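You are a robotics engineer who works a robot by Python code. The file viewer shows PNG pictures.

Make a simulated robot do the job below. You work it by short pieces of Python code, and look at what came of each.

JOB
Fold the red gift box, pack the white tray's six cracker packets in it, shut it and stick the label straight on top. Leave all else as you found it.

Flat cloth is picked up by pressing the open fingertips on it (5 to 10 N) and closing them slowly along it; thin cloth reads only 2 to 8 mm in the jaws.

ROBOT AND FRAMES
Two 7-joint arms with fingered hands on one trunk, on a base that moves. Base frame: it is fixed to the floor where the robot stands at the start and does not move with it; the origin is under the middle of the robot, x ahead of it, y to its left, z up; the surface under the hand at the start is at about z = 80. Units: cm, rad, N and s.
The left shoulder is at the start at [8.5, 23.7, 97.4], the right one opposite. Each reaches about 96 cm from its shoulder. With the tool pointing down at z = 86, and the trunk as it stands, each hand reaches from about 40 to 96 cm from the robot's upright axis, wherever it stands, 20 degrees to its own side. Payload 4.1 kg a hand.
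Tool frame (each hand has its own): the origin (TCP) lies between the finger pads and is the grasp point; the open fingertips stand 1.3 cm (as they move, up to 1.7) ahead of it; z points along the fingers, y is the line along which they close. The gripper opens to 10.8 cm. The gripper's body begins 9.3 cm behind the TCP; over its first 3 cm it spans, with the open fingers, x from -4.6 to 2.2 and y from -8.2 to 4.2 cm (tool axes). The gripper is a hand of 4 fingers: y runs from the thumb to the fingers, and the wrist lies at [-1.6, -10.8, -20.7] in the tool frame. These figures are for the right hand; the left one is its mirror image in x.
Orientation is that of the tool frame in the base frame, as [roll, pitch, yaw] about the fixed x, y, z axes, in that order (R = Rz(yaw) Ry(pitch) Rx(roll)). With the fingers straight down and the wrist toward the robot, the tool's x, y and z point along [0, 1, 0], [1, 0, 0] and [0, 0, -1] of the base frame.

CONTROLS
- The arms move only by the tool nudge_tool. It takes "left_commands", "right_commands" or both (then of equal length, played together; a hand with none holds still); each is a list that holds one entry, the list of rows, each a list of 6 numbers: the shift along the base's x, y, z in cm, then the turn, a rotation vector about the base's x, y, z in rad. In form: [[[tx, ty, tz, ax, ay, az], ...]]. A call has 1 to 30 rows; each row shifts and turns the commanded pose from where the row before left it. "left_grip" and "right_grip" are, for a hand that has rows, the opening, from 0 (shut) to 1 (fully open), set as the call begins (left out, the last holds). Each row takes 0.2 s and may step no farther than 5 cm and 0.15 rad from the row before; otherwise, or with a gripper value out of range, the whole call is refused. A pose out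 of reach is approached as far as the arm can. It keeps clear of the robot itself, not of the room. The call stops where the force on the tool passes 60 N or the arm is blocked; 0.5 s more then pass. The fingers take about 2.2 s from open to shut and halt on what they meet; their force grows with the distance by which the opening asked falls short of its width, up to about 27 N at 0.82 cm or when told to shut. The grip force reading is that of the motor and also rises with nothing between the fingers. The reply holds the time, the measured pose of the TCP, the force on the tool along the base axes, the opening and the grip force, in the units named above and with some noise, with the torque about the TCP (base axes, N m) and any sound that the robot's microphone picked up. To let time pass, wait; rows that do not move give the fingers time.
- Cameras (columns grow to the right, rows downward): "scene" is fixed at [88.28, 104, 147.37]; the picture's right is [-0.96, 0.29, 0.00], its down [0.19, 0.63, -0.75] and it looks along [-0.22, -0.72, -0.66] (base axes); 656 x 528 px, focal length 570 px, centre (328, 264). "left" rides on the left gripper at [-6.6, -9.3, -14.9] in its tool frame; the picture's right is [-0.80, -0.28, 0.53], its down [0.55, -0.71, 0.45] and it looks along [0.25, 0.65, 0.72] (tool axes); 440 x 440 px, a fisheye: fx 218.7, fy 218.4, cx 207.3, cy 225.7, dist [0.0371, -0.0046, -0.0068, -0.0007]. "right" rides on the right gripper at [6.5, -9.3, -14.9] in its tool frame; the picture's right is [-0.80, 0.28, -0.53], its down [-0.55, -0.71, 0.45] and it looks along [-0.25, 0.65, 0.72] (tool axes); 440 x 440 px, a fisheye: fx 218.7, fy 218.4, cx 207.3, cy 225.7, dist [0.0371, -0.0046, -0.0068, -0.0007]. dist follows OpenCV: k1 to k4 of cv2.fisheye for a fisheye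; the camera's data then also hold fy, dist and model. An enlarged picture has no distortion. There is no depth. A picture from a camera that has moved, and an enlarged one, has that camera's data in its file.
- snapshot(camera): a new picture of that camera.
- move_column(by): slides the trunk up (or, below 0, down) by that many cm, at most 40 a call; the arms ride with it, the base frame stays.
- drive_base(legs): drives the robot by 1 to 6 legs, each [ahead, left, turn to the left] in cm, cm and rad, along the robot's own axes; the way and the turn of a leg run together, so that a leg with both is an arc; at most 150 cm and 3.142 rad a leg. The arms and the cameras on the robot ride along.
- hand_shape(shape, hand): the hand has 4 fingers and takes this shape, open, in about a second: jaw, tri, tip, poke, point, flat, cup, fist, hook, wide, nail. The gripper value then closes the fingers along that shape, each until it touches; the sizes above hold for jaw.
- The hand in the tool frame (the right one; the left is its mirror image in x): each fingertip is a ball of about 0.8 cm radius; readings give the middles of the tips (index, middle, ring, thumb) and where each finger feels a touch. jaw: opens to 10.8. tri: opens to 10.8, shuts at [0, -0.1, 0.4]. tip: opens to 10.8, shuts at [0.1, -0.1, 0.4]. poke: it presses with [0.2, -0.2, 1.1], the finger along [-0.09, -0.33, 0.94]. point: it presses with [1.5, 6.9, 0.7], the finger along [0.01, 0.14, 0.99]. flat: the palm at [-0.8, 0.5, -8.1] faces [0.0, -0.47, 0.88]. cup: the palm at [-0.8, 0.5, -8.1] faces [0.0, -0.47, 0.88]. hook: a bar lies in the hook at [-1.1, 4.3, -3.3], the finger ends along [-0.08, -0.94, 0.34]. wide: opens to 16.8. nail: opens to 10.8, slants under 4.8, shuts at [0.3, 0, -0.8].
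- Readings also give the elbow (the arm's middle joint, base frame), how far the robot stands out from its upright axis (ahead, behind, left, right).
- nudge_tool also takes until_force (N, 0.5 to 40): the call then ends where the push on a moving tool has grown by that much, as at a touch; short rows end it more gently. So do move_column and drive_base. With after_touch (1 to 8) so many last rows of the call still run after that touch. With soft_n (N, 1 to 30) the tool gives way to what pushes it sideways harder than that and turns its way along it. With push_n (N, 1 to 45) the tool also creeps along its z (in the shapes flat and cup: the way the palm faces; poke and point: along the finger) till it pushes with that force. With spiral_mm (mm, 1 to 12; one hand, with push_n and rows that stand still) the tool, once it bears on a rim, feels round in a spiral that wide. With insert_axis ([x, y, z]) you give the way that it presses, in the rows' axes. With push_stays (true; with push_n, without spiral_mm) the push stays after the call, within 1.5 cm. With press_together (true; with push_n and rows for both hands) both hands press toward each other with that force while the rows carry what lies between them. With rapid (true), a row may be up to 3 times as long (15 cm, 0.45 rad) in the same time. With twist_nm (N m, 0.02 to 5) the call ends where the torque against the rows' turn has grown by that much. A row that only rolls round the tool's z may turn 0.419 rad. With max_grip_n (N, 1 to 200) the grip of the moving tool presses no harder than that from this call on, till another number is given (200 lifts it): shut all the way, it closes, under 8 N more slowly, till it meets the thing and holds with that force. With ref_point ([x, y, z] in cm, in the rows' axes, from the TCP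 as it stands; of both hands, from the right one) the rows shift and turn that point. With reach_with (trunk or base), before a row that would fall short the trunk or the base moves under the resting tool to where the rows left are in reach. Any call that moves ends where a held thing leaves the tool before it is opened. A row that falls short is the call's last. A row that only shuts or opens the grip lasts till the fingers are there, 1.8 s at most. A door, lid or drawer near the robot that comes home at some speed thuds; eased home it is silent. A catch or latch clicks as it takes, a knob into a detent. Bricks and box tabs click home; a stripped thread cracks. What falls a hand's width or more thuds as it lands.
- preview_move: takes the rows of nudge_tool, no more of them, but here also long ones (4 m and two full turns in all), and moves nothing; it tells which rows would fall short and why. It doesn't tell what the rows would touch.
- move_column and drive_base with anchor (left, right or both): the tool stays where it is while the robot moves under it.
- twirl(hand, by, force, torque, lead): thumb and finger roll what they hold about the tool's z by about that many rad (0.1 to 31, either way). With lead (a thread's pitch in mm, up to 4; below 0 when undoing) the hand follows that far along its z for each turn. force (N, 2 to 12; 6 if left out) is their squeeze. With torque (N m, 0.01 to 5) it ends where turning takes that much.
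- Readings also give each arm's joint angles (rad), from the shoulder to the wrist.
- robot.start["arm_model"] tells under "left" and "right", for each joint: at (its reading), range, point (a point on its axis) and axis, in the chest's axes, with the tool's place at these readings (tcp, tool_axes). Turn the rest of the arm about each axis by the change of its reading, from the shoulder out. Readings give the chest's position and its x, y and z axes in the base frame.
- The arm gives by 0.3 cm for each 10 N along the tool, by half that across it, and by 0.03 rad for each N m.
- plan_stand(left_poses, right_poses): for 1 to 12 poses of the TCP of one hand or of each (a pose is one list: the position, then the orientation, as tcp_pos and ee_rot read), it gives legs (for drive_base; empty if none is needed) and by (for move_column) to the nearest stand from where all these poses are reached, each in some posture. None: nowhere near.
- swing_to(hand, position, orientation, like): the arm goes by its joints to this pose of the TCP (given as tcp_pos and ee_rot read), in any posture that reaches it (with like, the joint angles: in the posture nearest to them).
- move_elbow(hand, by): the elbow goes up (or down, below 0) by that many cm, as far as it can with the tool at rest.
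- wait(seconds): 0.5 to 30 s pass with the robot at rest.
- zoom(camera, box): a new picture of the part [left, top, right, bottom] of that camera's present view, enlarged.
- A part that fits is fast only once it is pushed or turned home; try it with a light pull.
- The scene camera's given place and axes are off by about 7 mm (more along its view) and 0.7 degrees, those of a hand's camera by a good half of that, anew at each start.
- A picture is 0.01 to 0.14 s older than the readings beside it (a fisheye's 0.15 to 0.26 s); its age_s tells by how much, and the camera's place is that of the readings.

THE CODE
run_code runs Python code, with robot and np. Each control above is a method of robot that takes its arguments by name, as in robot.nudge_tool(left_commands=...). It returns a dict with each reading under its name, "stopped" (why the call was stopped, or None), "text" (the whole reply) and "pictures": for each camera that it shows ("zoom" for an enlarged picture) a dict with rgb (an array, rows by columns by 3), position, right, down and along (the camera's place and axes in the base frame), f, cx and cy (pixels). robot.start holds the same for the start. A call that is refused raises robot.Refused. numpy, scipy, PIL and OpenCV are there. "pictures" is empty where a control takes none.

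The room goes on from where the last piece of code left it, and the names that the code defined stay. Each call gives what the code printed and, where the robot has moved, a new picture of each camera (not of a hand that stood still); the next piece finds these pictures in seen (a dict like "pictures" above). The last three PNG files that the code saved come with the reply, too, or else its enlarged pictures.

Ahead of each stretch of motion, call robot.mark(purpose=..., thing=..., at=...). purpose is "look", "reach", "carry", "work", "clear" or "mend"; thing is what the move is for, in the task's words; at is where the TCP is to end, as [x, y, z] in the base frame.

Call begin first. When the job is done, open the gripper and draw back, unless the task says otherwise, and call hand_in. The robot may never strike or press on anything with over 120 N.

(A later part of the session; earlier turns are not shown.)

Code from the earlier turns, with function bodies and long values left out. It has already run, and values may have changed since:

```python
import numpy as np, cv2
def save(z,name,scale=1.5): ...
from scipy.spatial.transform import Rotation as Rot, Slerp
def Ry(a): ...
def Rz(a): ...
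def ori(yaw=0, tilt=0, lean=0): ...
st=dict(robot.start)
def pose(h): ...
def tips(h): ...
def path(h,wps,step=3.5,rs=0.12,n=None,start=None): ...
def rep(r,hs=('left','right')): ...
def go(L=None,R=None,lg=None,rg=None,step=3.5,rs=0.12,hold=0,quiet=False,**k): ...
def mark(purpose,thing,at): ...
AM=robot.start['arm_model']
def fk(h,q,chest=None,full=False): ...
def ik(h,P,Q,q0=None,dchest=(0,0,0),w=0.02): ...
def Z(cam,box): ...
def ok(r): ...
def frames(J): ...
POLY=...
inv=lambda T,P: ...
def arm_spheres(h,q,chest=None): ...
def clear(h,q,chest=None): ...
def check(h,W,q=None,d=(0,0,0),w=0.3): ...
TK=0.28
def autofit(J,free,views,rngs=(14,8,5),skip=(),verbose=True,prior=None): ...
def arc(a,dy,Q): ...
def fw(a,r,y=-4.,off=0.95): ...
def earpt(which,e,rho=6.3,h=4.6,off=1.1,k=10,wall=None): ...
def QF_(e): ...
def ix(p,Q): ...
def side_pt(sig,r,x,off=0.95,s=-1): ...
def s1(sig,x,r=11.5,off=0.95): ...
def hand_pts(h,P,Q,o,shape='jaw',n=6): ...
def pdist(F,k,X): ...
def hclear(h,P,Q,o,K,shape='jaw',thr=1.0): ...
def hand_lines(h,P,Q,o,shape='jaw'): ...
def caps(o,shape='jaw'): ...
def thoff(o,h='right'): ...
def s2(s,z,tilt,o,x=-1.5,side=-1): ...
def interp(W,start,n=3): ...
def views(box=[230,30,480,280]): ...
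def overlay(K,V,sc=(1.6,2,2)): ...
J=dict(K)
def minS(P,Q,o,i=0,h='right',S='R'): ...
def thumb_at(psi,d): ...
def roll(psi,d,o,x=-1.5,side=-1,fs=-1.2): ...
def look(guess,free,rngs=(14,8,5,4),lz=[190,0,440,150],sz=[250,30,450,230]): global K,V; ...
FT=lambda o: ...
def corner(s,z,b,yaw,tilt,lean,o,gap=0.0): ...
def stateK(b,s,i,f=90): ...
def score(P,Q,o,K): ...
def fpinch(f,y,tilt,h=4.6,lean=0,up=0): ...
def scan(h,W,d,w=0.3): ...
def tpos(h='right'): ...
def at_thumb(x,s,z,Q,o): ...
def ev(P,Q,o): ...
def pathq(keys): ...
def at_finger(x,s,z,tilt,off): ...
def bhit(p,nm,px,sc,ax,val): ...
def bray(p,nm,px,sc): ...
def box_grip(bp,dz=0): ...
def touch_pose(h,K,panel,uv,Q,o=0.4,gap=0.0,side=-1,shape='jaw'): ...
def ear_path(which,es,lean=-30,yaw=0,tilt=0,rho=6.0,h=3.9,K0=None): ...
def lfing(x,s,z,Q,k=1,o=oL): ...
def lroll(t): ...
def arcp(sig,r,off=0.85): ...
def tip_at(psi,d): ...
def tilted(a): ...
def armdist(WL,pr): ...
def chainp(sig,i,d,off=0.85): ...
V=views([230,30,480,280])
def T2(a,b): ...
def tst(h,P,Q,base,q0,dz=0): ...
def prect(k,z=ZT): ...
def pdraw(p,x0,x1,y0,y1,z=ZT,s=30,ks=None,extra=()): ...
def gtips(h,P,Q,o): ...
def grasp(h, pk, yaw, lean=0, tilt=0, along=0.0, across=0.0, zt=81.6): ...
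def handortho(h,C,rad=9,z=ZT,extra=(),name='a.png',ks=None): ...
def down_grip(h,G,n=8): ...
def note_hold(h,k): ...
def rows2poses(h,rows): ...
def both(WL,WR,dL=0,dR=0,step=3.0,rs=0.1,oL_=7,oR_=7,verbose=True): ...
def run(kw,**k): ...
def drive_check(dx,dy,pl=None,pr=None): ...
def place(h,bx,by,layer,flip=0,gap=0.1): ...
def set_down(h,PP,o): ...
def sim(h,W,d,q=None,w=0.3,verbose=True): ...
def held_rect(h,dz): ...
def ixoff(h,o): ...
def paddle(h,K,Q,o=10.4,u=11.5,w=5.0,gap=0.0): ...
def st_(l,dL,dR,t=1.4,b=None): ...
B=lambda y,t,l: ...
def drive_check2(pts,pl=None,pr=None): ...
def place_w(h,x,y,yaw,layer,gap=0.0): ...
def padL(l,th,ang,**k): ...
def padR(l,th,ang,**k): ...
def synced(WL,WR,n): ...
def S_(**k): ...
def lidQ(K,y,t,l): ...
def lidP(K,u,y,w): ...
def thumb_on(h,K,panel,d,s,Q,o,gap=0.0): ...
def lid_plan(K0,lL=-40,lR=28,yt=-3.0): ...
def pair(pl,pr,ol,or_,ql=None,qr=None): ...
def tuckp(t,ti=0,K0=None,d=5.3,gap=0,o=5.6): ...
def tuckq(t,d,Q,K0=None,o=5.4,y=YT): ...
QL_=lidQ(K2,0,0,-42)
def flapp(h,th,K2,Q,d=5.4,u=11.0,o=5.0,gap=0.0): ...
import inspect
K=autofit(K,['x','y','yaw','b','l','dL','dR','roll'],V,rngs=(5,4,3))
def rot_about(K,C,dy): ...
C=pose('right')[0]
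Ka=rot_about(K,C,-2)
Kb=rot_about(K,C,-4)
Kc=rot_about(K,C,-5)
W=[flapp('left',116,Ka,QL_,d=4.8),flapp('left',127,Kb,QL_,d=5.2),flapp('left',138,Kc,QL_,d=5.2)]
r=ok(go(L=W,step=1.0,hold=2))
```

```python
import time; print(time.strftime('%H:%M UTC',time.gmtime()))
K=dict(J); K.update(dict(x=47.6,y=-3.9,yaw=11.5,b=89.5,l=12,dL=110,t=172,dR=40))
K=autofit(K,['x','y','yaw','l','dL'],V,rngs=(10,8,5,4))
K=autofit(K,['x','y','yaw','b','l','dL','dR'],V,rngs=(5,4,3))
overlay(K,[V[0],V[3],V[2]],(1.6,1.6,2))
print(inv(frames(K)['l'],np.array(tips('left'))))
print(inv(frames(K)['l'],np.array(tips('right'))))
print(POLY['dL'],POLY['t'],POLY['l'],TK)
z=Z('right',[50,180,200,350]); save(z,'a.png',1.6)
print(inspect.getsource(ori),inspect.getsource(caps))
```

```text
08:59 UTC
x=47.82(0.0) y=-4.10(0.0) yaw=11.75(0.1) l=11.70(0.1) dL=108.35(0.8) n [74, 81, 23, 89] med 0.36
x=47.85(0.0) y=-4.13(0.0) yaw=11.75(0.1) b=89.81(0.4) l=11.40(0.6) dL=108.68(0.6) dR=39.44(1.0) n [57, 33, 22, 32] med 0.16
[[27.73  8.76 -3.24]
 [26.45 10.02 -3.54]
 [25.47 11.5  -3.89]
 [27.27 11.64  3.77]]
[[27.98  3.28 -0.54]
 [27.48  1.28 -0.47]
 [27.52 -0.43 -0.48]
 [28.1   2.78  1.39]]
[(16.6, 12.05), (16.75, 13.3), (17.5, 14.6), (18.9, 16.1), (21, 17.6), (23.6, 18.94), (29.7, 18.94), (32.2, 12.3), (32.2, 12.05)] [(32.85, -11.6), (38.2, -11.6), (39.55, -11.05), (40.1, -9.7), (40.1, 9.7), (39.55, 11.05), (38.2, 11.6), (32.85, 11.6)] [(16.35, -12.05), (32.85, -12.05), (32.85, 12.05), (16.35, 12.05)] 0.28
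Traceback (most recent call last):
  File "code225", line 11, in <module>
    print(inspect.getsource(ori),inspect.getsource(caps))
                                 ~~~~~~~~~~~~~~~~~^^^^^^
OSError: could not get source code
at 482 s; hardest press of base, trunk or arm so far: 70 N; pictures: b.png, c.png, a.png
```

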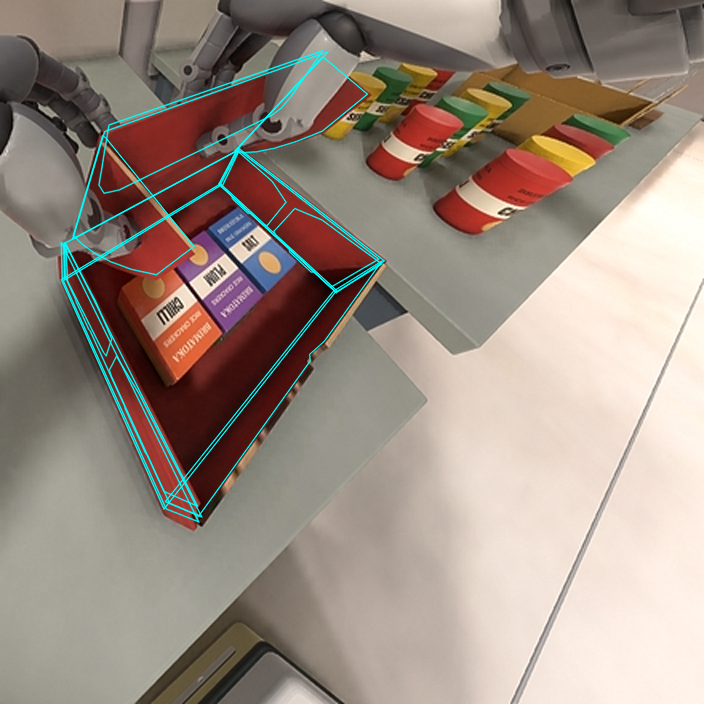

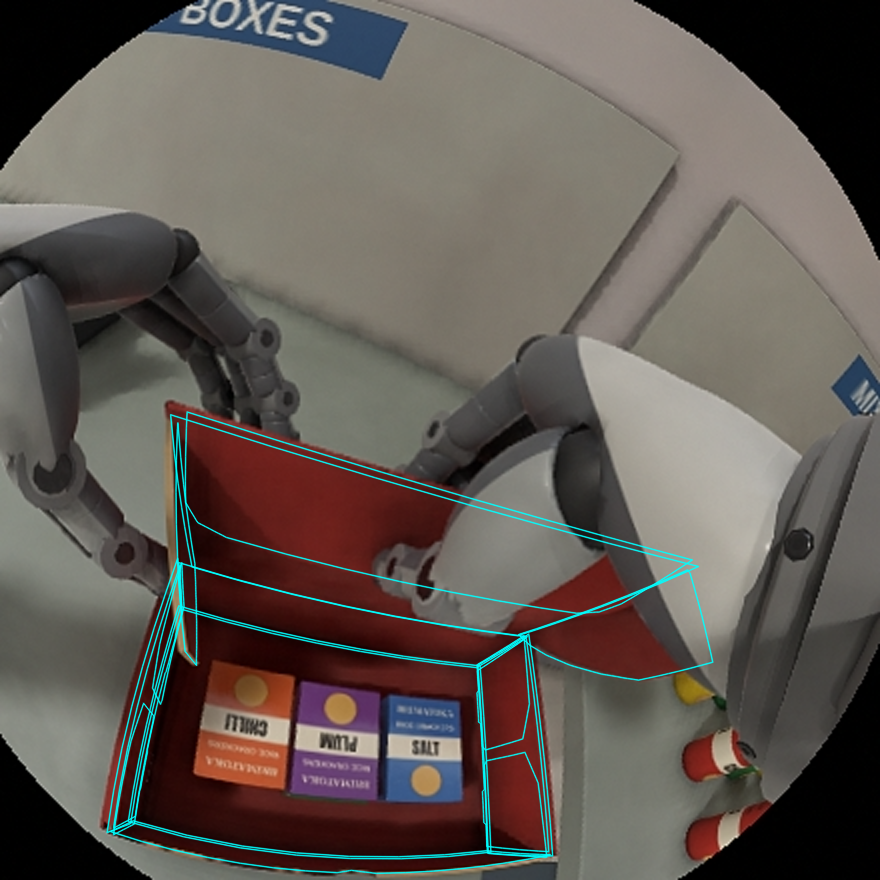

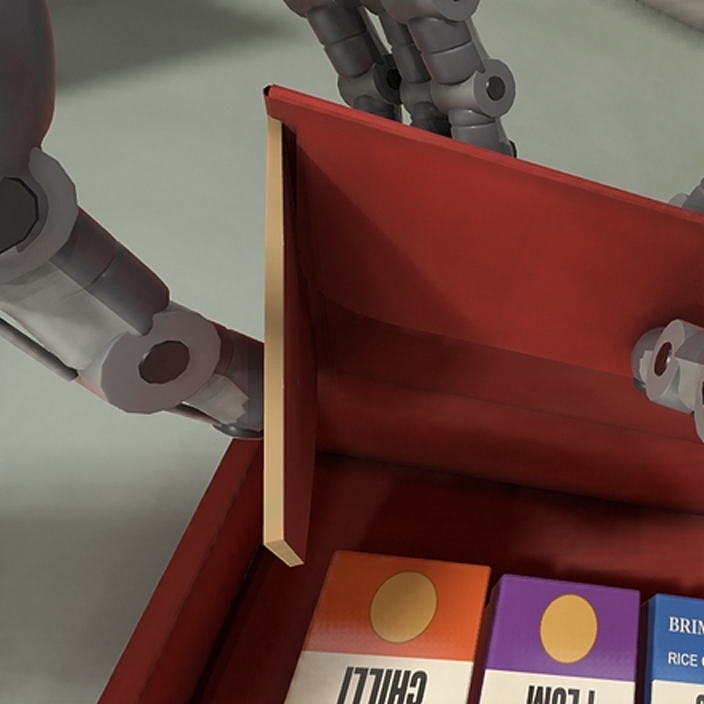

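```python
J.update(K); BP=np.array([J['x'],J['y'],J['yaw']])
print(st['left_joint angles'],st['right_joint angles'],AM['right']['range'],AM['left']['range'])
Kg=rot_about(K,pose('right')[0],-9); Kg['y']+=0.8; Kg['x']-=0.3; Kg.update(t=96,dL=55,dR=40,l=11,b=89.5)
def HQ(K,y,t,l): return Rz(K['yaw'])@Ry(-t)@ori(y,0,l)
print(np.abs(HQ(Kg,20,10.5,15)-lidQ(Kg,20,0,15)).max())
o=6.4
for h,ps,ln in (('left',-20,-38),('right',20,12),('right',20,18),('right',25,8)):
    print('==',h,ps,ln); W=[]
    pn='dL' if h=='left' else 'dR'
    for th,l,tl,dx,dy,yw in [(48,11,10,0,0,3),(75,11,10,0,0,3),(104,11,10,0,0,3),(104,28,15,2,1.5,2),(104,45,20,4,3,1),(104,60,25,6,4.5,0)]:
        k_=dict(Kg); k_.update(l=l,x=Kg['x']+dx,y=Kg['y']+dy,yaw=yw); k_[pn]=th
        Q=HQ(k_,ps,tl,ln); w=flapp(h,th,k_,Q,d=4.8,u=11,o=o); W.append(w)
        print(th,l,hclear(h,w[0],Q,o,k_,thr=0.8))
    check(h,W)
```

```text
[1.073, 1.14, -1.187, 2.079, 0.677, -0.581, 1.74] [2.218, 0.552, -2.203, 1.641, -1.915, 0.574, -1.173] [[-1.15192, 2.96706], [-0.40143, 2.56563], [-2.56563, 2.56563], [0.03491, 2.51327], [-2.86234, 2.86234], [-2.00713, 2.00713], [-3.00197, 3.00197]] [[-1.15192, 2.96706], [-0.40143, 2.56563], [-2.56563, 2.56563], [0.03491, 2.51327], [-2.86234, 2.86234], [-2.00713, 2.00713], [-3.00197, 3.00197]]
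0.0
== left -20 -38
48 11 {'dL': ('th2', 0.0)}
75 11 {'dL': ('th2', 0.0)}
104 11 {'dL': ('th2', 0.0)}
104 28 {'dL': ('th2', 0.0)}
104 45 {'dL': ('th2', 0.0)}
104 60 {'l': ('mi3', 0.3), 'dL': ('th2', 0.0)}
[53.54 12.36 99.47] err 0.0 [ 1.2   1.22 -1.24  1.95  1.33 -0.46  0.99] elb [ 19.  51. 117.] wr [ 45.  29. 114.] {'tubes': 62.7, 'table': 23.6, 'card': 15.2}
[52.2  10.55 99.21] err 0.0 [ 1.16  1.2  -1.21  2.    1.2  -0.48  1.11] elb [ 19.  51. 116.] wr [ 43.  27. 113.] {'tubes': 60.8, 'table': 23.3, 'card': 17.2}
[51.84  8.14 99.11] err 0.0 [ 1.15  1.15 -1.19  2.01  1.1  -0.52  1.19] elb [ 20.  50. 115.] wr [ 43.  25. 113.] {'tubes': 58.5, 'table': 23.2, 'card': 19.0}
[51.31  9.46 97.02] err 0.0 [ 1.04  1.17 -1.16  2.03  0.94 -0.46  1.19] elb [ 18.  51. 112.] wr [ 42.  26. 110.] {'tubes': 59.3, 'table': 21.1, 'card': 18.0}
[51.57 10.89 94.25] err 0.0 [ 0.92  1.15 -1.12  2.01  0.81 -0.38  1.16] elb [ 17.  52. 109.] wr [ 41.  28. 107.] {'tubes': 60.1, 'table': 17.2, 'card': 15.9}
[52.82 12.39 91.51] err 0.0 [ 0.84  1.12 -1.1   1.94  0.72 -0.28  1.09] elb [ 16.  52. 107.] wr [ 41.  29. 103.] {'tubes': 61.2, 'table': 13.3, 'card': 13.0}
== right 20 12
48 11 {'dR': ('th1', -0.0)}
75 11 {'dR': ('th2', 0.0)}
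104 11 {'t': ('th1', -0.2), 'dR': ('th2', 0.0)}
104 28 {'t': ('th1', -0.2), 'dR': ('th2', 0.0)}
104 45 {'l': ('th0', 0.7), 't': ('th0', -0.3), 'dR': ('th2', 0.0)}
104 60 {'l': ('th0', -0.5), 't': ('th0', -0.5), 'dR': ('th0', -0.4)}
[ 54.96 -16.34  99.36] err 0.1 [ 2.25  0.76 -2.52  1.68 -2.65 -0.01 -0.93] elb [ 23. -34. 142.] wr [ 44. -26. 118.] {'tubes': 25.3, 'table': 25.6, 'card': 56.9}
[ 53.44 -14.67  99.09] err 0.0 [ 2.27  0.75 -2.5   1.74 -2.63  0.04 -0.93] elb [ 22. -33. 143.] wr [ 42. -24. 117.] {'tubes': 26.2, 'table': 25.3, 'card': 55.3}
[ 52.83 -12.31  99.01] err 0.0 [ 2.28  0.71 -2.48  1.75 -2.6   0.07 -0.92] elb [ 23. -32. 143.] wr [ 42. -22. 117.] {'tubes': 27.6, 'table': 25.3, 'card': 53.0}
[ 51.95 -11.    96.9 ] err 0.0 [ 2.18  0.77 -2.33  1.86 -2.69  0.32 -0.94] elb [ 24. -34. 140.] wr [ 39. -21. 114.] {'tubes': 26.4, 'table': 23.1, 'card': 51.6}
[51.86 -9.58 94.13] err 0.0 [ 2.06  0.77 -2.22  1.92 -2.81  0.54 -0.91] elb [ 26. -35. 137.] wr [ 38. -19. 110.] {'tubes': 25.2, 'table': 20.3, 'card': 49.8}
[52.76 -8.09 91.38] err 0.0 [ 1.81  0.83 -1.96  1.91 -2.81  0.72 -1.17] elb [ 28. -39. 130.] wr [ 37. -17. 106.] {'tubes': 25.0, 'table': 17.1, 'card': 47.9}
== right 20 18
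48 11 {'dR': ('th2', 0.0)}
75 11 {'dR': ('th2', 0.0)}
104 11 {'t': ('th1', 0.3), 'dR': ('th2', 0.0)}
104 28 {'t': ('th1', 0.3), 'dR': ('th2', 0.0)}
104 45 {'l': ('th0', 0.8), 't': ('th0', 0.2), 'dR': ('th2', 0.0)}
104 60 {'l': ('th0', -0.0), 't': ('th0', 0.1), 'dR': ('th0', -0.0)}
[ 54.98 -16.4   99.38] err 0.0 [ 2.21  0.8  -2.52  1.61 -2.47 -0.15 -1.1 ] elb [ 23. -36. 141.] wr [ 45. -28. 117.] {'tubes': 23.8, 'table': 25.3, 'card': 57.8}
[ 53.46 -14.73  99.12] err 0.0 [ 2.22  0.8  -2.48  1.67 -2.45 -0.09 -1.11] elb [ 23. -36. 141.] wr [ 43. -26. 117.] {'tubes': 24.6, 'table': 25.0, 'card': 56.2}
[ 52.85 -12.37  99.03] err 0.0 [ 2.22  0.77 -2.45  1.69 -2.43 -0.04 -1.11] elb [ 23. -35. 141.] wr [ 43. -24. 117.] {'tubes': 26.0, 'table': 25.0, 'card': 53.9}
[ 51.97 -11.06  96.93] err 0.0 [ 2.08  0.88 -2.23  1.81 -2.55  0.22 -1.15] elb [ 24. -39. 138.] wr [ 40. -23. 114.] {'tubes': 24.8, 'table': 22.9, 'card': 52.4}
[51.87 -9.64 94.16] err 0.0 [ 1.92  0.9  -2.06  1.88 -2.73  0.44 -1.12] elb [ 26. -41. 133.] wr [ 39. -21. 110.] {'tubes': 23.6, 'table': 20.1, 'card': 50.7}
[52.77 -8.15 91.42] err 0.0 [ 1.71  0.91 -1.85  1.89 -2.81  0.6  -1.24] elb [ 27. -43. 127.] wr [ 38. -19. 106.] {'tubes': 23.2, 'table': 16.9, 'card': 48.8}
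== right 25 8
48 11 {'dR': ('th1', -0.2)}
75 11 {'dR': ('th1', -0.0)}
104 11 {'t': ('th1', -0.4), 'dR': ('th2', 0.0)}
104 28 {'t': ('th1', -0.5), 'dR': ('th2', 0.0)}
104 45 {'l': ('ix3', 0.4), 't': ('th0', -0.5), 'dR': ('th1', -0.2)}
104 60 {'l': ('th0', -0.6), 't': ('th0', -0.9), 'dR': ('th0', -0.5)}
[ 54.78 -16.    99.31] err 0.0 [ 1.79  1.08 -1.89  1.59 -1.44  0.41 -2.72] elb [ 23. -48. 130.] wr [ 44. -25. 118.] {'tubes': 26.0, 'table': 25.7, 'card': 55.8}
[ 53.26 -14.33  99.04] err 0.0 [ 1.83  1.06 -1.92  1.65 -1.55  0.41 -2.57] elb [ 23. -47. 131.] wr [ 42. -24. 118.] {'tubes': 27.7, 'table': 25.5, 'card': 54.2}
[ 52.65 -11.97  98.96] err 0.0 [ 1.86  1.02 -1.92  1.66 -1.63  0.42 -2.44] elb [ 24. -45. 132.] wr [ 42. -21. 118.] {'tubes': 29.6, 'table': 25.4, 'card': 51.9}
[ 51.78 -10.66  96.84] err 0.0 [ 1.75  1.01 -1.75  1.78 -2.07  0.54 -2.07] elb [ 25. -46. 129.] wr [ 39. -20. 114.] {'tubes': 28.6, 'table': 23.3, 'card': 50.5}
[51.7  -9.23 94.06] err 0.0 [ 1.63  0.98 -1.63  1.86 -2.39  0.68 -1.86] elb [ 26. -46. 125.] wr [ 37. -18. 110.] {'tubes': 25.0, 'table': 20.4, 'card': 48.7}
[52.61 -7.74 91.29] err 0.0 [ 1.52  0.91 -1.56  1.88 -2.63  0.79 -1.75] elb [ 27. -45. 121.] wr [ 37. -16. 106.] {'tubes': 21.4, 'table': 17.3, 'card': 46.8}
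at 482 s; hardest press of base, trunk or arm so far: 70 N; pictures: none, as the robot has not moved
```

```python
QLn=HQ(Kg,-20,10,-38)
p0,Q0=pose('left'); 
def slq(Qa,Qb,f): return Slerp([0,1],Rot.from_matrix(np.array([Qa,Qb])))([f]).as_matrix()[0]
W=[flapp('left',95,Kg,slq(Q0,QLn,0.15),d=4.4,o=5.6),flapp('left',72,Kg,slq(Q0,QLn,0.6),d=4.8,o=6.2),flapp('left',47,Kg,QLn,d=4.8,o=6.4)]
print(p0,[w[0].round(1) for w in W])
mark('work','left dust flap of the lid',W[-1][0])
r=ok(go(L=W,lg=6.4/10.8,step=1.2,rs=0.08,hold=2)); rep(r,['right'])
look(dict(Kg,t=172),['x','y','yaw','l','dL'],lz=[150,170,420,440])
print(inv(frames(K)['dL'],np.array(tips('left'))))
print(inv(frames(K)['l'],np.array(tips('right'))))
```

```text
[51.93  7.36 99.13] [array([52.1,  9.9, 99. ]), array([52.4, 11.2, 99.2]), array([53.7, 12.4, 99.5])]
t 484.2 stopped: None
  left p [54.02, 11.53, 99.55] rot [2.936, 0.598, 1.169] F [0.0, -0.4, 0.2] T [-0.01, -0.03, 0.01] open 6.43 ff 0.1
  | left_mean force: [-0.07, -0.15, -0.27]
  | right_mean force: [0.3, -1.02, 2.47]
  | right_touch: [[0.49, 0.36, 0.21], [-0.89, 0.4, 0.5], [-2.83, 0.54, 0.0], [0.13, -0.69, 0.25]]
  | left joints allow a turn about the tool's z of: [0.0, -3.142]
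  | hardest press of base, trunk or arm so far: 70 N
  | stops so far: 1
t 484.2 stopped: None
  right p [52.64, 0.06, 99.66] rot [2.987, -0.224, 1.568] F [0.5, -1.4, 3.0] T [-0.04, -0.09, 0.07] open 0.8 ff 27.0
  | left_mean force: [-0.07, -0.15, -0.27]
  | right_mean force: [0.3, -1.02, 2.47]
  | right_touch: [[0.49, 0.36, 0.21], [-0.89, 0.4, 0.5], [-2.83, 0.54, 0.0], [0.13, -0.69, 0.25]]
  | left joints allow a turn about the tool's z of: [0.0, -3.142]
  | hardest press of base, trunk or arm so far: 70 N
  | stops so far: 1
x=46.82(0.0) y=-2.65(0.0) yaw=1.27(0.1) l=10.83(0.1) dL=60.54(0.5) n [66, 115, 35, 109] med 0.35
[[28.02  7.9  -2.48]
 [26.97  8.21 -3.85]
 [26.1   8.54 -5.56]
 [27.29 15.86 -1.82]]
[[28.03  3.06 -0.5 ]
 [27.53  1.82 -0.53]
 [27.55 -0.26 -0.61]
 [28.1   2.71  1.43]]
at 484 s; hardest press of base, trunk or arm so far: 70 N; pictures: scene, right, left, a.png, b.png, c.png
```

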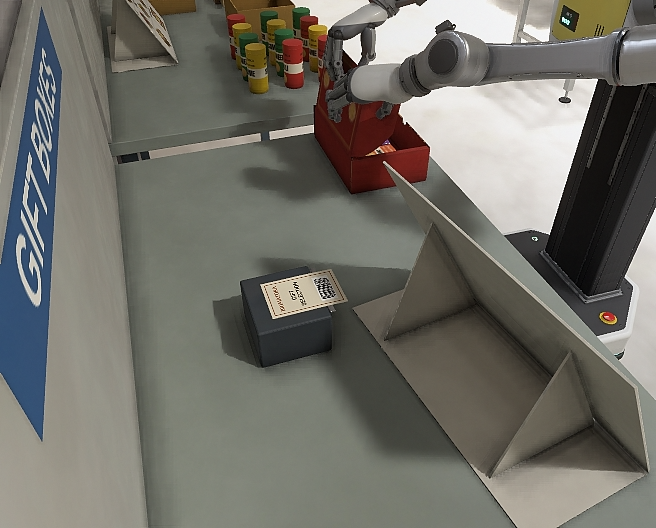

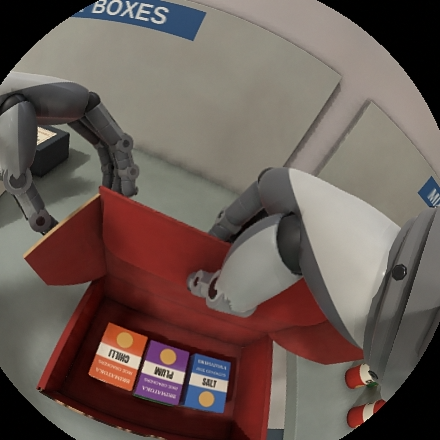

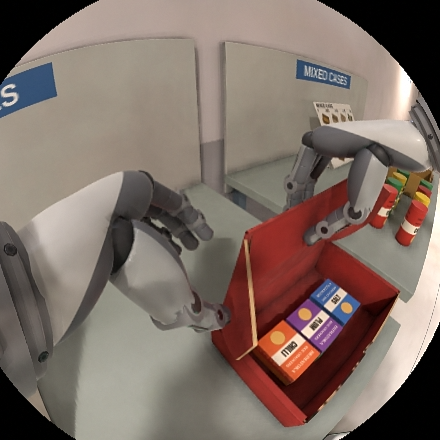

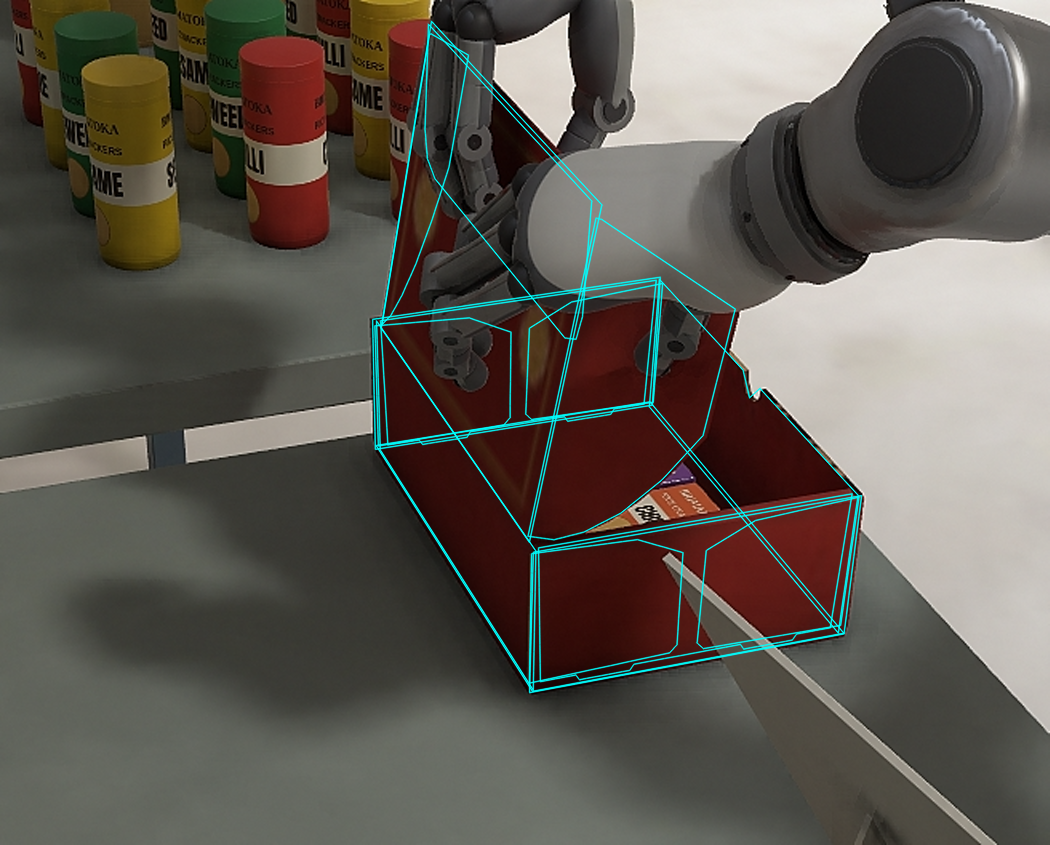

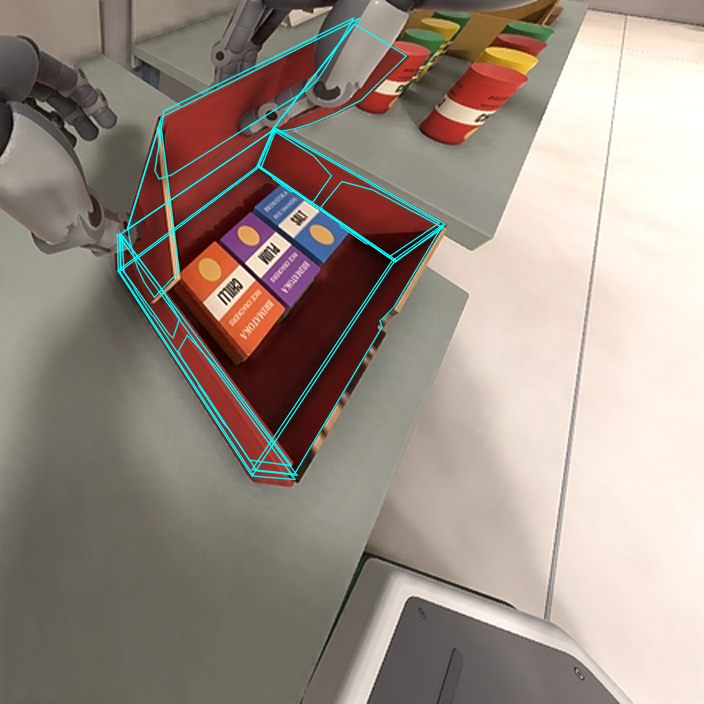

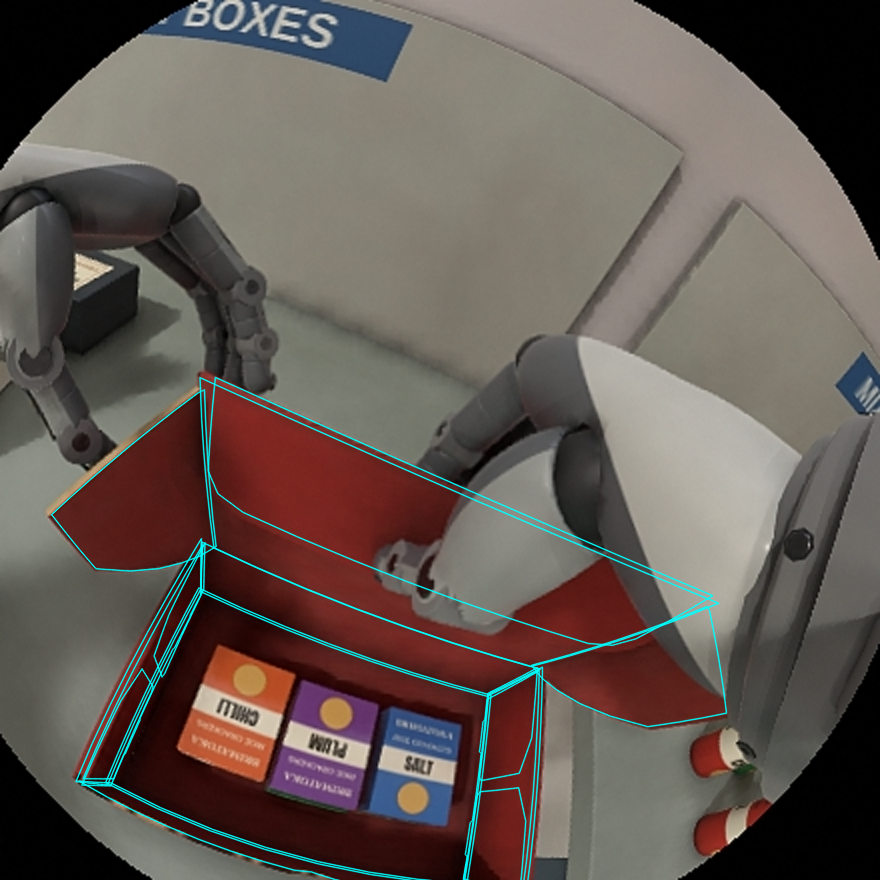

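```python
J.update(K); BP=np.array([J['x'],J['y'],J['yaw']])
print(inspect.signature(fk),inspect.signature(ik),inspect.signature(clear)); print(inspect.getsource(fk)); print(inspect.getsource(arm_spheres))
Kt=S_(t=96)
p0,Q0=pose('right'); F=frames(K)['l']; ua,ya,wa=F[:3,0],F[:3,1],F[:3,2]
WREL=[(p0+wa*0.5,Q0),(p0+wa*1.05+ua*0.2,Q0),(p0+wa*1.6+ua*0.7,Q0),(p0+wa*2.0+ua*1.7,Q0),(p0+wa*2.2+ua*3.2,Q0),(p0+wa*2.2+ua*5.2,Q0),(p0+wa*2.2+ua*7.6,Q0)]
print(hclear('right',*WREL[-1],6.4,Kt,thr=3))
q1=check('right',WREL[-1:])
QRn=HQ(K,20,10,38)
Pf,_=flapp('right',40,Kt,QRn,d=4.8,o=6.4,gap=0.8)
Ppre=Pf-QRn[:,2]*10+np.array([0,0,1.5])
qlike=np.array([1.3,1.25,-1.3,1.9,-1.7,0.5,-2.25])
q2=check('right',[(Ppre,QRn)],q=qlike)
check('right',[(Pf,QRn)],q=q2)
for f in np.linspace(0,1,11):
    q=q1+(q2-q1)*f; o_=fk('right',q)
    P,Q=o_[0],o_[1]; print(f.round(1),P.round(1),hclear('right',P,Q,6.4,Kt,thr=3),clear('right',q))
```

```text
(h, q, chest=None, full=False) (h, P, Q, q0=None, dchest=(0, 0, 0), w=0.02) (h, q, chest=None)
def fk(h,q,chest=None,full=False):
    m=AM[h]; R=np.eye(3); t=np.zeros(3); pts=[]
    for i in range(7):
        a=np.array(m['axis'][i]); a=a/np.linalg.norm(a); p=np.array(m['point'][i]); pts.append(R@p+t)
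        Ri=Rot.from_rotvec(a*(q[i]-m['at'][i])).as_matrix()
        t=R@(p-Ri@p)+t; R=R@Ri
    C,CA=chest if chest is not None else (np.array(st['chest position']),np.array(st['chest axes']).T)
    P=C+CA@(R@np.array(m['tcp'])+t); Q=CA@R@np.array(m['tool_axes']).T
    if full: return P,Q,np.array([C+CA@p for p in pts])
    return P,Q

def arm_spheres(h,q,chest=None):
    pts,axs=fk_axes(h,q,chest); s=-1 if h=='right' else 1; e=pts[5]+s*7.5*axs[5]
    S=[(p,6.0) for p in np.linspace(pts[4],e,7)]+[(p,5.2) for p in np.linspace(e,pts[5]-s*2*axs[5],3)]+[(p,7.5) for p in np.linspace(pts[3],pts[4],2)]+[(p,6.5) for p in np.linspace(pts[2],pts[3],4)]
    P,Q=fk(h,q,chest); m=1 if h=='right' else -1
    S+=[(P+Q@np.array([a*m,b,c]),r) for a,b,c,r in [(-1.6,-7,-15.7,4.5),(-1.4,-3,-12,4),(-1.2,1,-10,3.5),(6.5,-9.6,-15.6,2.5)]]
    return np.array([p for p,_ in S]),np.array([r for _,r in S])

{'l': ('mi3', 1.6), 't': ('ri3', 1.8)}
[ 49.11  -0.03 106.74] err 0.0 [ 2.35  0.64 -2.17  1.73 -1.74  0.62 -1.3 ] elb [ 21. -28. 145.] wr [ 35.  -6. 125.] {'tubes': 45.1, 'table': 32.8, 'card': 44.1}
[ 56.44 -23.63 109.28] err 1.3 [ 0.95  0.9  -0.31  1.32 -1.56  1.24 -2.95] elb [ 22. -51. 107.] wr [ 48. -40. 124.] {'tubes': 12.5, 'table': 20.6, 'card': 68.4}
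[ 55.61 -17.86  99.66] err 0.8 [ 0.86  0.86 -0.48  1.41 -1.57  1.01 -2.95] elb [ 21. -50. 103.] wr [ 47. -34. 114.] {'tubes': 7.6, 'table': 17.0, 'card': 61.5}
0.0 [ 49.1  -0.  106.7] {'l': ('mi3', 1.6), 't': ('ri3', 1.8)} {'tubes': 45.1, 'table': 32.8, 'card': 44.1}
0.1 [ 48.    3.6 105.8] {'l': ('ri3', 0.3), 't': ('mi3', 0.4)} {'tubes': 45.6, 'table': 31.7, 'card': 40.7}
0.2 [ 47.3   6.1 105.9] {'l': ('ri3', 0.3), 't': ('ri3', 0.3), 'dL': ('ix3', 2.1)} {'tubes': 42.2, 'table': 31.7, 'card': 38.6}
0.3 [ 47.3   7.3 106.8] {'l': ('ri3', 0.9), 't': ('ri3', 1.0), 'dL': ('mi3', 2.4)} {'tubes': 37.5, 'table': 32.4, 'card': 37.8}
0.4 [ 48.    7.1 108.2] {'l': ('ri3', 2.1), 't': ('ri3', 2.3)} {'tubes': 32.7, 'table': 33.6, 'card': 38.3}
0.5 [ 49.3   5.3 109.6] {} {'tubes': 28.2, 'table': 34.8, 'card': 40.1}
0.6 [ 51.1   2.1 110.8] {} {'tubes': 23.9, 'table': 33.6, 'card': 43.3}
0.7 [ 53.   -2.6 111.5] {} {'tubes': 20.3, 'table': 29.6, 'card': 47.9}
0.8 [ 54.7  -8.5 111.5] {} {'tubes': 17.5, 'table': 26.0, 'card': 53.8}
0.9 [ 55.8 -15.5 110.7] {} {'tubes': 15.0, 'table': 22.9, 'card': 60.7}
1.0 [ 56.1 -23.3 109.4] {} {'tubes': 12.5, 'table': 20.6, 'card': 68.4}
at 484 s; hardest press of base, trunk or arm so far: 70 N; pictures: none, as the robot has not moved
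```

```python
def stage(th,l,dx,dy,yw):
    k_=dict(Kt); k_.update(l=l,x=Kt['x']+dx,y=Kt['y']+dy,yaw=yw,dL=th,dR=th); return k_
ST=[stage(42,11,0,0,1.3),stage(75,11,0,0,1.3),stage(103,11,0,0,1.3),stage(103,28,2,1.5,1),stage(103,45,4,3,0.5),stage(103,60,6,4.5,0)]
def rplan(ps,ln,t0,t1,o=6.4,d=4.8):
    W=[];cl=[]
    for k_,f in zip(ST,[0,0,0,0.35,0.7,1]):
        Q=HQ(k_,ps,t0+(t1-t0)*f,ln); w=flapp('right',k_['dR'],k_,Q,d=d,u=11,o=o); W.append(w)
        X,r,nm=hand_pts('right',w[0],Q,o); Fr=frames(k_); m=np.array([n_ not in('th2',) for n_ in nm])
        cl.append(min((pdist(Fr,k,X[m])-r[m]).min() for k in ('l','t','sR','iR')))
    return W,np.round(cl,1)
for ps,ln,t0,t1 in [(20,18,10,30),(20,20,20,35),(15,20,20,35),(10,20,20,35),(10,22,25,40),(20,22,30,45),(0,22,25,40),(25,18,20,35),(20,25,25,40)]:
    W,cl=rplan(ps,ln,t0,t1)
    pre=(W[0][0]-W[0][1][:,2]*9+np.array([0,-1,0]),W[0][1])
    q=q1.copy(); Qs=[]
    for P,Q in interp([WREL[-1],pre]+W,4) if False else [((WREL[-1][0]+pre[0])/2,slq(Q0,pre[1],.5)),pre]+W:
        q,e,_=ik('right',P,Q,q0=q,w=0.3); Qs.append(np.r_[q,e])
    Qs=np.array(Qs)
    Wl=[WREL[3],WREL[-1],pre]+W; rows=[]; s=pose('right')
    for w in Wl: rows+=path('right',[w],n=2,start=s); s=w
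    r=robot.preview_move(right_commands=[rows])
    print((ps,ln,t0,t1),cl,'q5',Qs[:,4].round(1),'q6',Qs[:,5].round(2),'err',Qs[:,7].max().round(1),'|',r['text'][:150])
```

```text
(20, 18, 10, 30) [3.7 1.9 0.4 0.4 0.3 0.2] q5 [-1.6 -1.1 -1.2 -1.4 -1.5 -2.1 -2.5 -2.8] q6 [0.42 0.54 0.35 0.31 0.29 0.47 0.62 0.72] err 0.0 | every row is in reach
right fingertips at the last pose, as now bent (base frame): [[52.9, -7.4, 91.7], [53.7, -8.6, 91.4], [54.5, -10.3, 91.7], [51.4
(20, 20, 20, 35) [3.6 1.7 0.5 0.5 0.6 0.4] q5 [-1.9 -2.6 -2.6 -2.6 -2.6 -2.8 -2.8 -2.8] q6 [ 0.32 -0.07  0.12  0.21  0.26  0.47  0.64  0.72] err 0.0 | every row is in reach
right fingertips at the last pose, as now bent (base frame): [[52.7, -7.4, 92.0], [53.5, -8.6, 91.8], [54.3, -10.3, 92.1], [51.2
(15, 20, 20, 35) [4.  2.  0.5 0.5 0.6 0.5] q5 [-2.  -2.4 -2.5 -2.6 -2.6 -2.8 -2.8 -2.8] q6 [ 0.38 -0.01  0.21  0.3   0.36  0.56  0.73  0.8 ] err 0.0 | every row is in reach
right fingertips at the last pose, as now bent (base frame): [[52.8, -7.8, 92.1], [53.5, -9.0, 91.8], [54.2, -10.8, 92.0], [51.3
(10, 20, 20, 35) [4.4 2.3 0.5 0.5 0.5 0.5] q5 [-2.  -2.2 -2.5 -2.5 -2.5 -2.7 -2.8 -2.8] q6 [0.44 0.07 0.31 0.4  0.47 0.66 0.82 0.89] err 0.1 | every row is in reach
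right fingertips at the last pose, as now bent (base frame): [[53.0, -8.2, 92.2], [53.6, -9.4, 91.8], [54.1, -11.3, 92.0], [51.4
(10, 22, 25, 40) [4.2 2.1 0.8 0.6 0.6 0.7] q5 [-2.1 -2.4 -2.6 -2.7 -2.7 -2.8 -2.8 -2.8] q6 [0.5  0.2  0.38 0.47 0.54 0.71 0.83 0.82] err 0.0 | every row is in reach
right fingertips at the last pose, as now bent (base frame): [[52.7, -8.2, 92.5], [53.4, -9.4, 92.1], [53.9, -11.3, 92.3], [51.2
(20, 22, 30, 45) [3.2 1.3 0.8 0.6 0.7 0.7] q5 [-2.2 -2.5 -2.7 -2.7 -2.7 -2.8 -2.8 -2.8] q6 [0.48 0.12 0.29 0.38 0.44 0.6  0.7  0.69] err 0.0 | every row is in reach
right fingertips at the last pose, as now bent (base frame): [[52.1, -7.5, 92.5], [52.9, -8.6, 92.4], [53.7, -10.3, 92.8], [50.8
(0, 22, 25, 40) [4.8 2.5 0.8 0.5 0.6 0.6] q5 [-2.2 -2.5 -2.7 -2.8 -2.7 -2.8 -2.8 -2.8] q6 [0.6  0.43 0.57 0.66 0.72 0.9  1.   0.9 ] err 0.1 | every row is in reach
right fingertips at the last pose, as now bent (base frame): [[52.8, -9.1, 92.7], [53.3, -10.3, 92.2], [53.6, -12.2, 92.1], [51.
(25, 18, 20, 35) [3.2 1.3 0.4 0.4 0.4 0.2] q5 [-1.9 -2.7 -2.7 -2.7 -2.7 -2.8 -2.8 -2.8] q6 [ 0.28 -0.09  0.09  0.17  0.22  0.43  0.6   0.69] err 0.0 | every row is in reach
right fingertips at the last pose, as now bent (base frame): [[52.5, -7.1, 91.9], [53.3, -8.2, 91.7], [54.2, -9.9, 92.2], [51.1,
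(20, 25, 25, 40) [3.4 1.5 0.9 0.9 0.9 1. ] q5 [-2.1 -2.3 -1.5 -1.2 -1.  -0.9 -1.  -1. ] q6 [ 0.36 -0.12 -0.23 -0.33 -0.36 -0.52 -0.65 -0.77] err 3.1 | every row is in reach
right fingertips at the last pose, as now bent (base frame): [[52.3, -7.5, 92.3], [53.2, -8.6, 92.1], [54.1, -10.3, 92.3], [51.0
at 484 s; hardest press of base, trunk or arm so far: 70 N; pictures: scene
```

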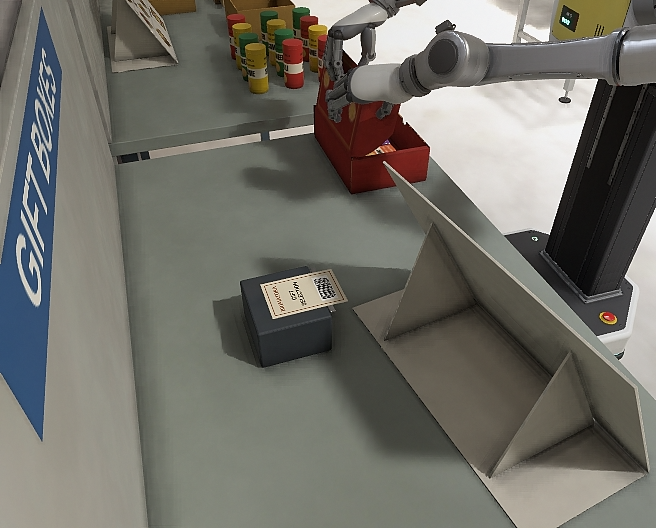

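```python
QRn=HQ(K,5,20,22)
PB=lidP(Kt,19.6,-12.0,1.5)-QRn@thoff(6.4,'right')
rows=[]; s=pose('right')
for w in WREL: rows+=path('right',[w],n=1,start=s); s=w
rows+=path('right',[(PB,QRn)],step=3.2,rs=0.1,start=s)
for P,Q in rows2poses('right',rows)[6:]: print(P.round(1),hclear('right',P,Q,6.4,Kt,thr=2.5))
r=robot.preview_move(right_commands=[rows]); print(r['text'][:60])
mark('reach','right dust flap of the lid',PB)
r=ok(run(dict(right_commands=[rows],right_grip=6.4/10.8)))
look(dict(K,t=96),['x','y','yaw','l','t','dL','dR'],lz=[150,170,420,440])
```

```text
[ 49.1  -0.  106.7] {'l': ('mi3', 1.6), 't': ('ri3', 1.8)}
[ 50.1  -2.8 107.1] {'l': ('ri3', 2.5), 't': ('th2', 2.5)}
[ 51.1  -5.6 107.5] {'t': ('th2', 2.4)}
[ 52.   -8.4 107.9] {'t': ('th2', 2.4)}
[ 53.  -11.2 108.3] {'t': ('th2', 2.4)}
[ 54.  -13.9 108.8] {'l': ('th2', 2.5), 't': ('th2', 2.4)}
every row is in reach
right fingertips at the last pose, as 
t 487.3 stopped: None
  left p [54.02, 11.51, 99.54] rot [2.936, 0.598, 1.169] F [0.6, 0.2, -0.3] T [-0.03, 0.0, 0.02] open 6.43 ff 0.1
  right p [53.93, -13.91, 108.68] rot [2.772, -0.335, 1.812] F [-0.8, -0.3, 0.4] T [0.0, 0.02, 0.0] open 6.46 ff 0.0
  | right joints allow a turn about the tool's z of: [6.283, -2.618]
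  | hardest press of base, trunk or arm so far: 70 N
  | stops so far: 1
x=45.23(0.0) y=-2.54(0.0) yaw=1.08(0.1) l=8.34(0.1) t=102.33(0.2) dL=50.36(0.9) dR=40.22(0.7) n [91, 101, 32, 90] med 0.33
at 487 s; hardest press of base, trunk or arm so far: 70 N; pictures: scene, right, a.png, b.png, c.png
```

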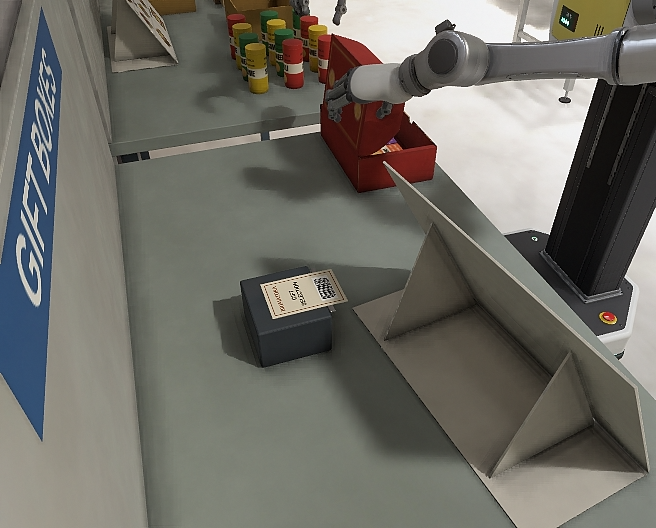

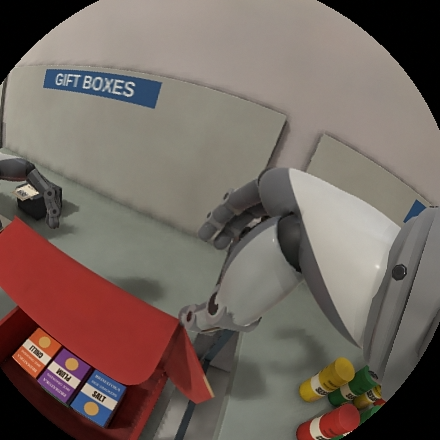

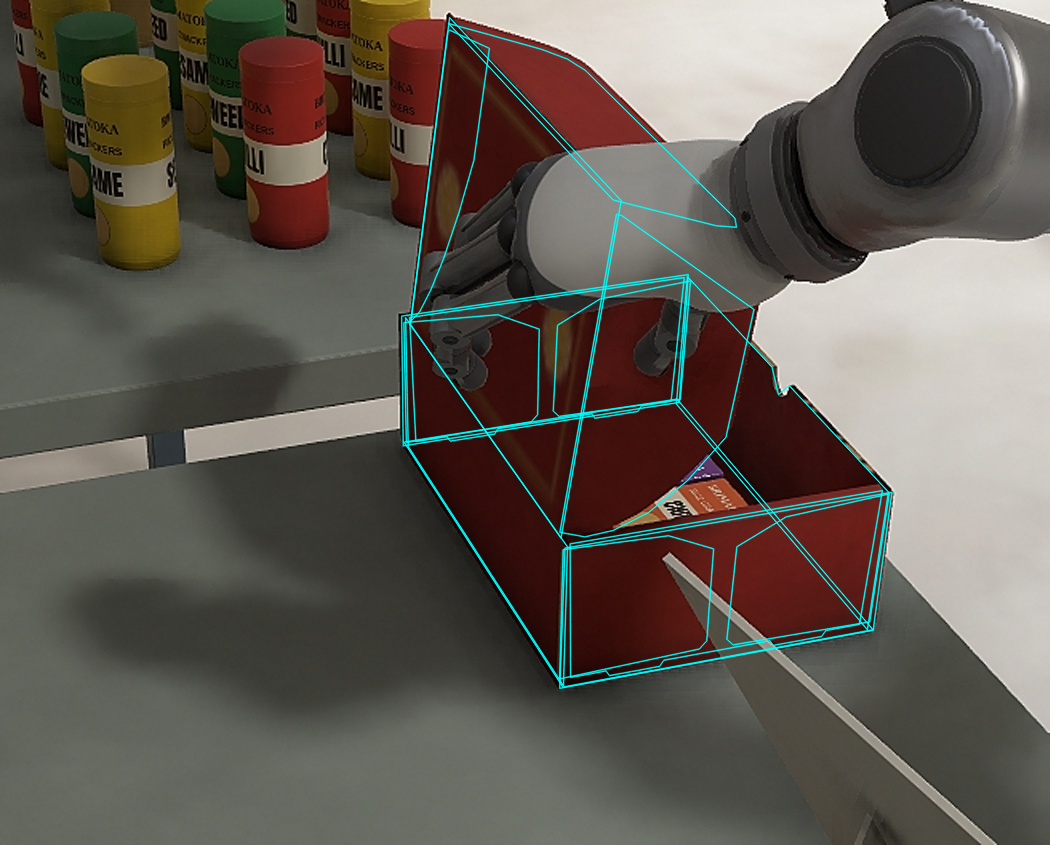

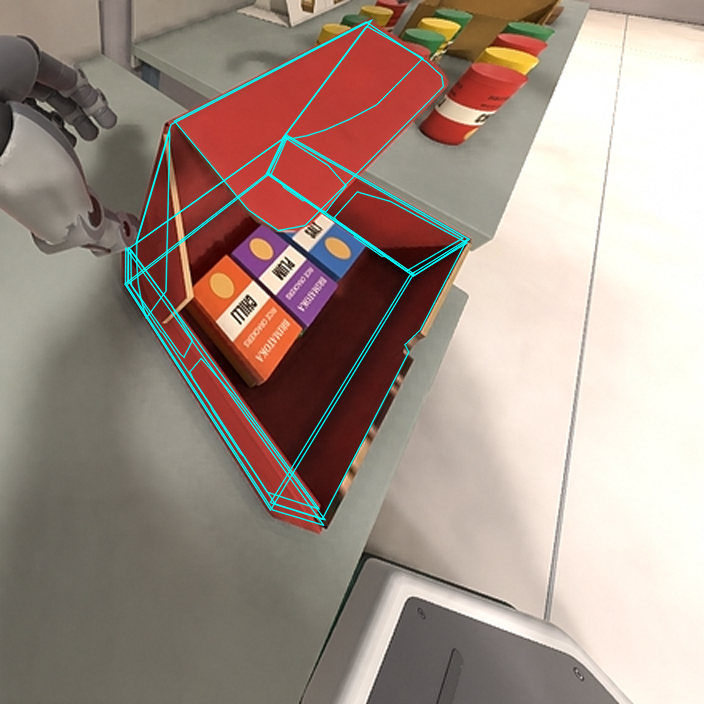

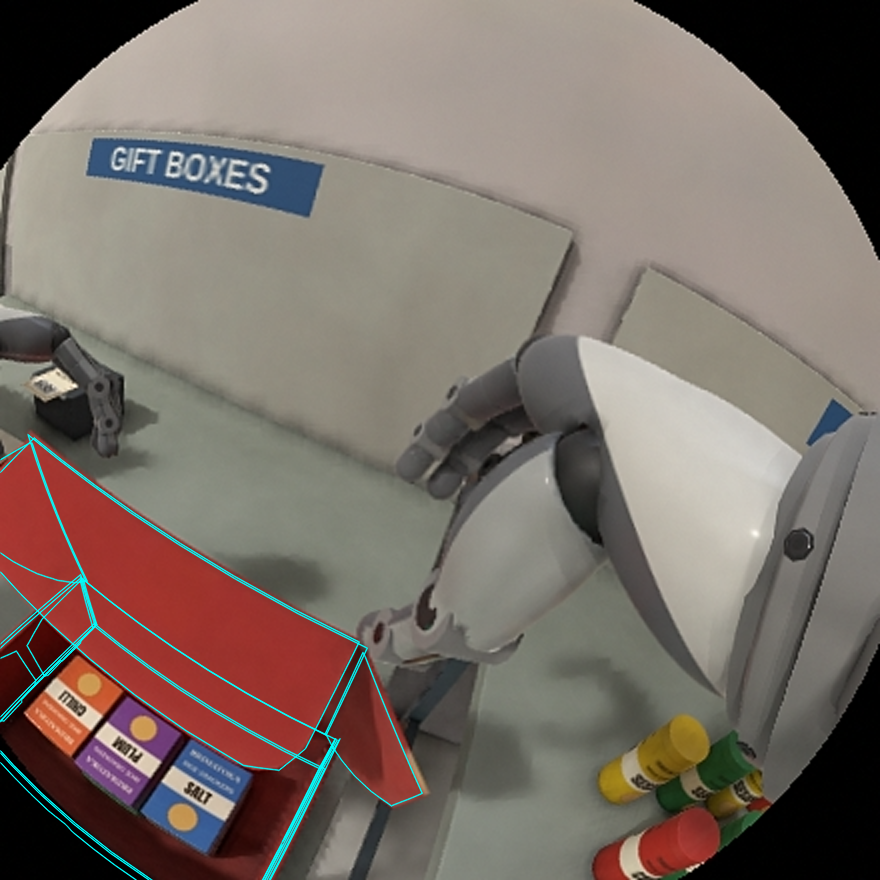

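```python
K['dL']=60; K=autofit(K,['x','y','yaw','b','l','t','dL','dR'],V,rngs=(5,4,3))
J.update(K); BP=np.array([J['x'],J['y'],J['yaw']])
QLn=HQ(K,-20,10,-38); QRn=HQ(K,5,20,22); o=6.4; U=12.6
def fl(h,th,k_,Q,th0,d0,gap=0,u=U): return flapp(h,th,k_,Q,d=d0-0.95*np.radians(th-th0),u=u,o=o,gap=gap)
WRa=[fl('right',40,K,QRn,40,4.2,gap=1.8,u=16.5),fl('right',40,K,QRn,40,5.05,gap=1.0,u=13.6),fl('right',40,K,QRn,40,5.05,gap=0.2)]
WLa=[fl('left',60,K,QLn,60,4.8,gap=0.2)]
thR=[50,60,70,80,89,97]; thL=[68,76,84,92,99,104]
WRb=[fl('right',t,K,QRn,40,5.05) for t in thR]; WLb=[fl('left',t,K,QLn,60,4.8) for t in thL]
a=path('left',WLa,n=5); b=path('right',WRa,n=5)
sl,sr=WLa[-1],WRa[-1]
for wl,wr in zip(WLb,WRb):
    a+=path('left',[wl],n=1,start=sl); b+=path('right',[wr],n=1,start=sr); sl,sr=wl,wr
for (Pl,Ql),(Pr,Qr),tl,tr in zip(rows2poses('left',a),rows2poses('right',b),[60]*5+thL,[40]*5+thR):
    k_=S_(dL=tl,dR=tr); print(Pl.round(1),hclear('left',Pl,Ql,o,k_),Pr.round(1),hclear('right',Pr,Qr,o,k_))
kw=dict(left_commands=[a+[[0.]*6]*2],right_commands=[b+[[0.]*6]*2])
print(robot.preview_move(**kw)['text'][:80])
```

```text
x=45.23(0.0) y=-2.55(0.0) yaw=0.95(0.1) b=90.60(0.4) l=6.80(0.6) t=103.12(0.3) dL=63.54(3.7) dR=38.78(1.2) n [51, 58, 16, 48] med 0.14
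[53.6 11.5 99.9] {'dL': ('th2', 0.8)} [ 54.2 -15.7 107.8] {}
[ 53.1  11.5 100.2] {'dL': ('th2', 0.7)} [ 54.5 -17.4 106.8] {}
[ 52.7  11.5 100.5] {'dL': ('th2', 0.5)} [ 54.6 -18.9 105.7] {}
[ 52.3  11.5 100.9] {'dL': ('th2', 0.4)} [ 54.1 -19.  103.8] {}
[ 51.8  11.5 101.2] {'dL': ('th2', 0.2)} [ 53.4 -18.5 102. ] {'dR': ('th2', 0.1)}
[ 51.4  10.7 101.2] {'dL': ('th2', 0.0)} [ 52.7 -17.8 101.9] {'dR': ('th2', -0.0)}
[ 51.3  10.1 101.1] {'dL': ('th2', 0.0)} [ 52.2 -17.1 101.8] {'dR': ('th2', 0.0)}
[ 51.2   9.5 101.1] {'dL': ('th2', 0.0)} [ 51.8 -16.4 101.8] {'dR': ('th2', 0.0)}
[ 51.2   8.9 101.1] {'dL': ('th2', 0.0)} [ 51.6 -15.6 101.8] {'dR': ('th2', 0.0)}
[ 51.2   8.4 101.1] {'dL': ('th2', 0.0)} [ 51.6 -15.  101.8] {'dR': ('th2', 0.0)}
[ 51.3   8.1 101.1] {'t': ('th2', 0.9), 'dL': ('th2', 0.0)} [ 51.6 -14.4 101.8] {'t': ('th1', 0.7), 'dR': ('th2', 0.0)}
every row is in reach
left fingertips at the last pose, as now bent (base frame)
at 487 s; hardest press of base, trunk or arm so far: 70 N; pictures: scene
```

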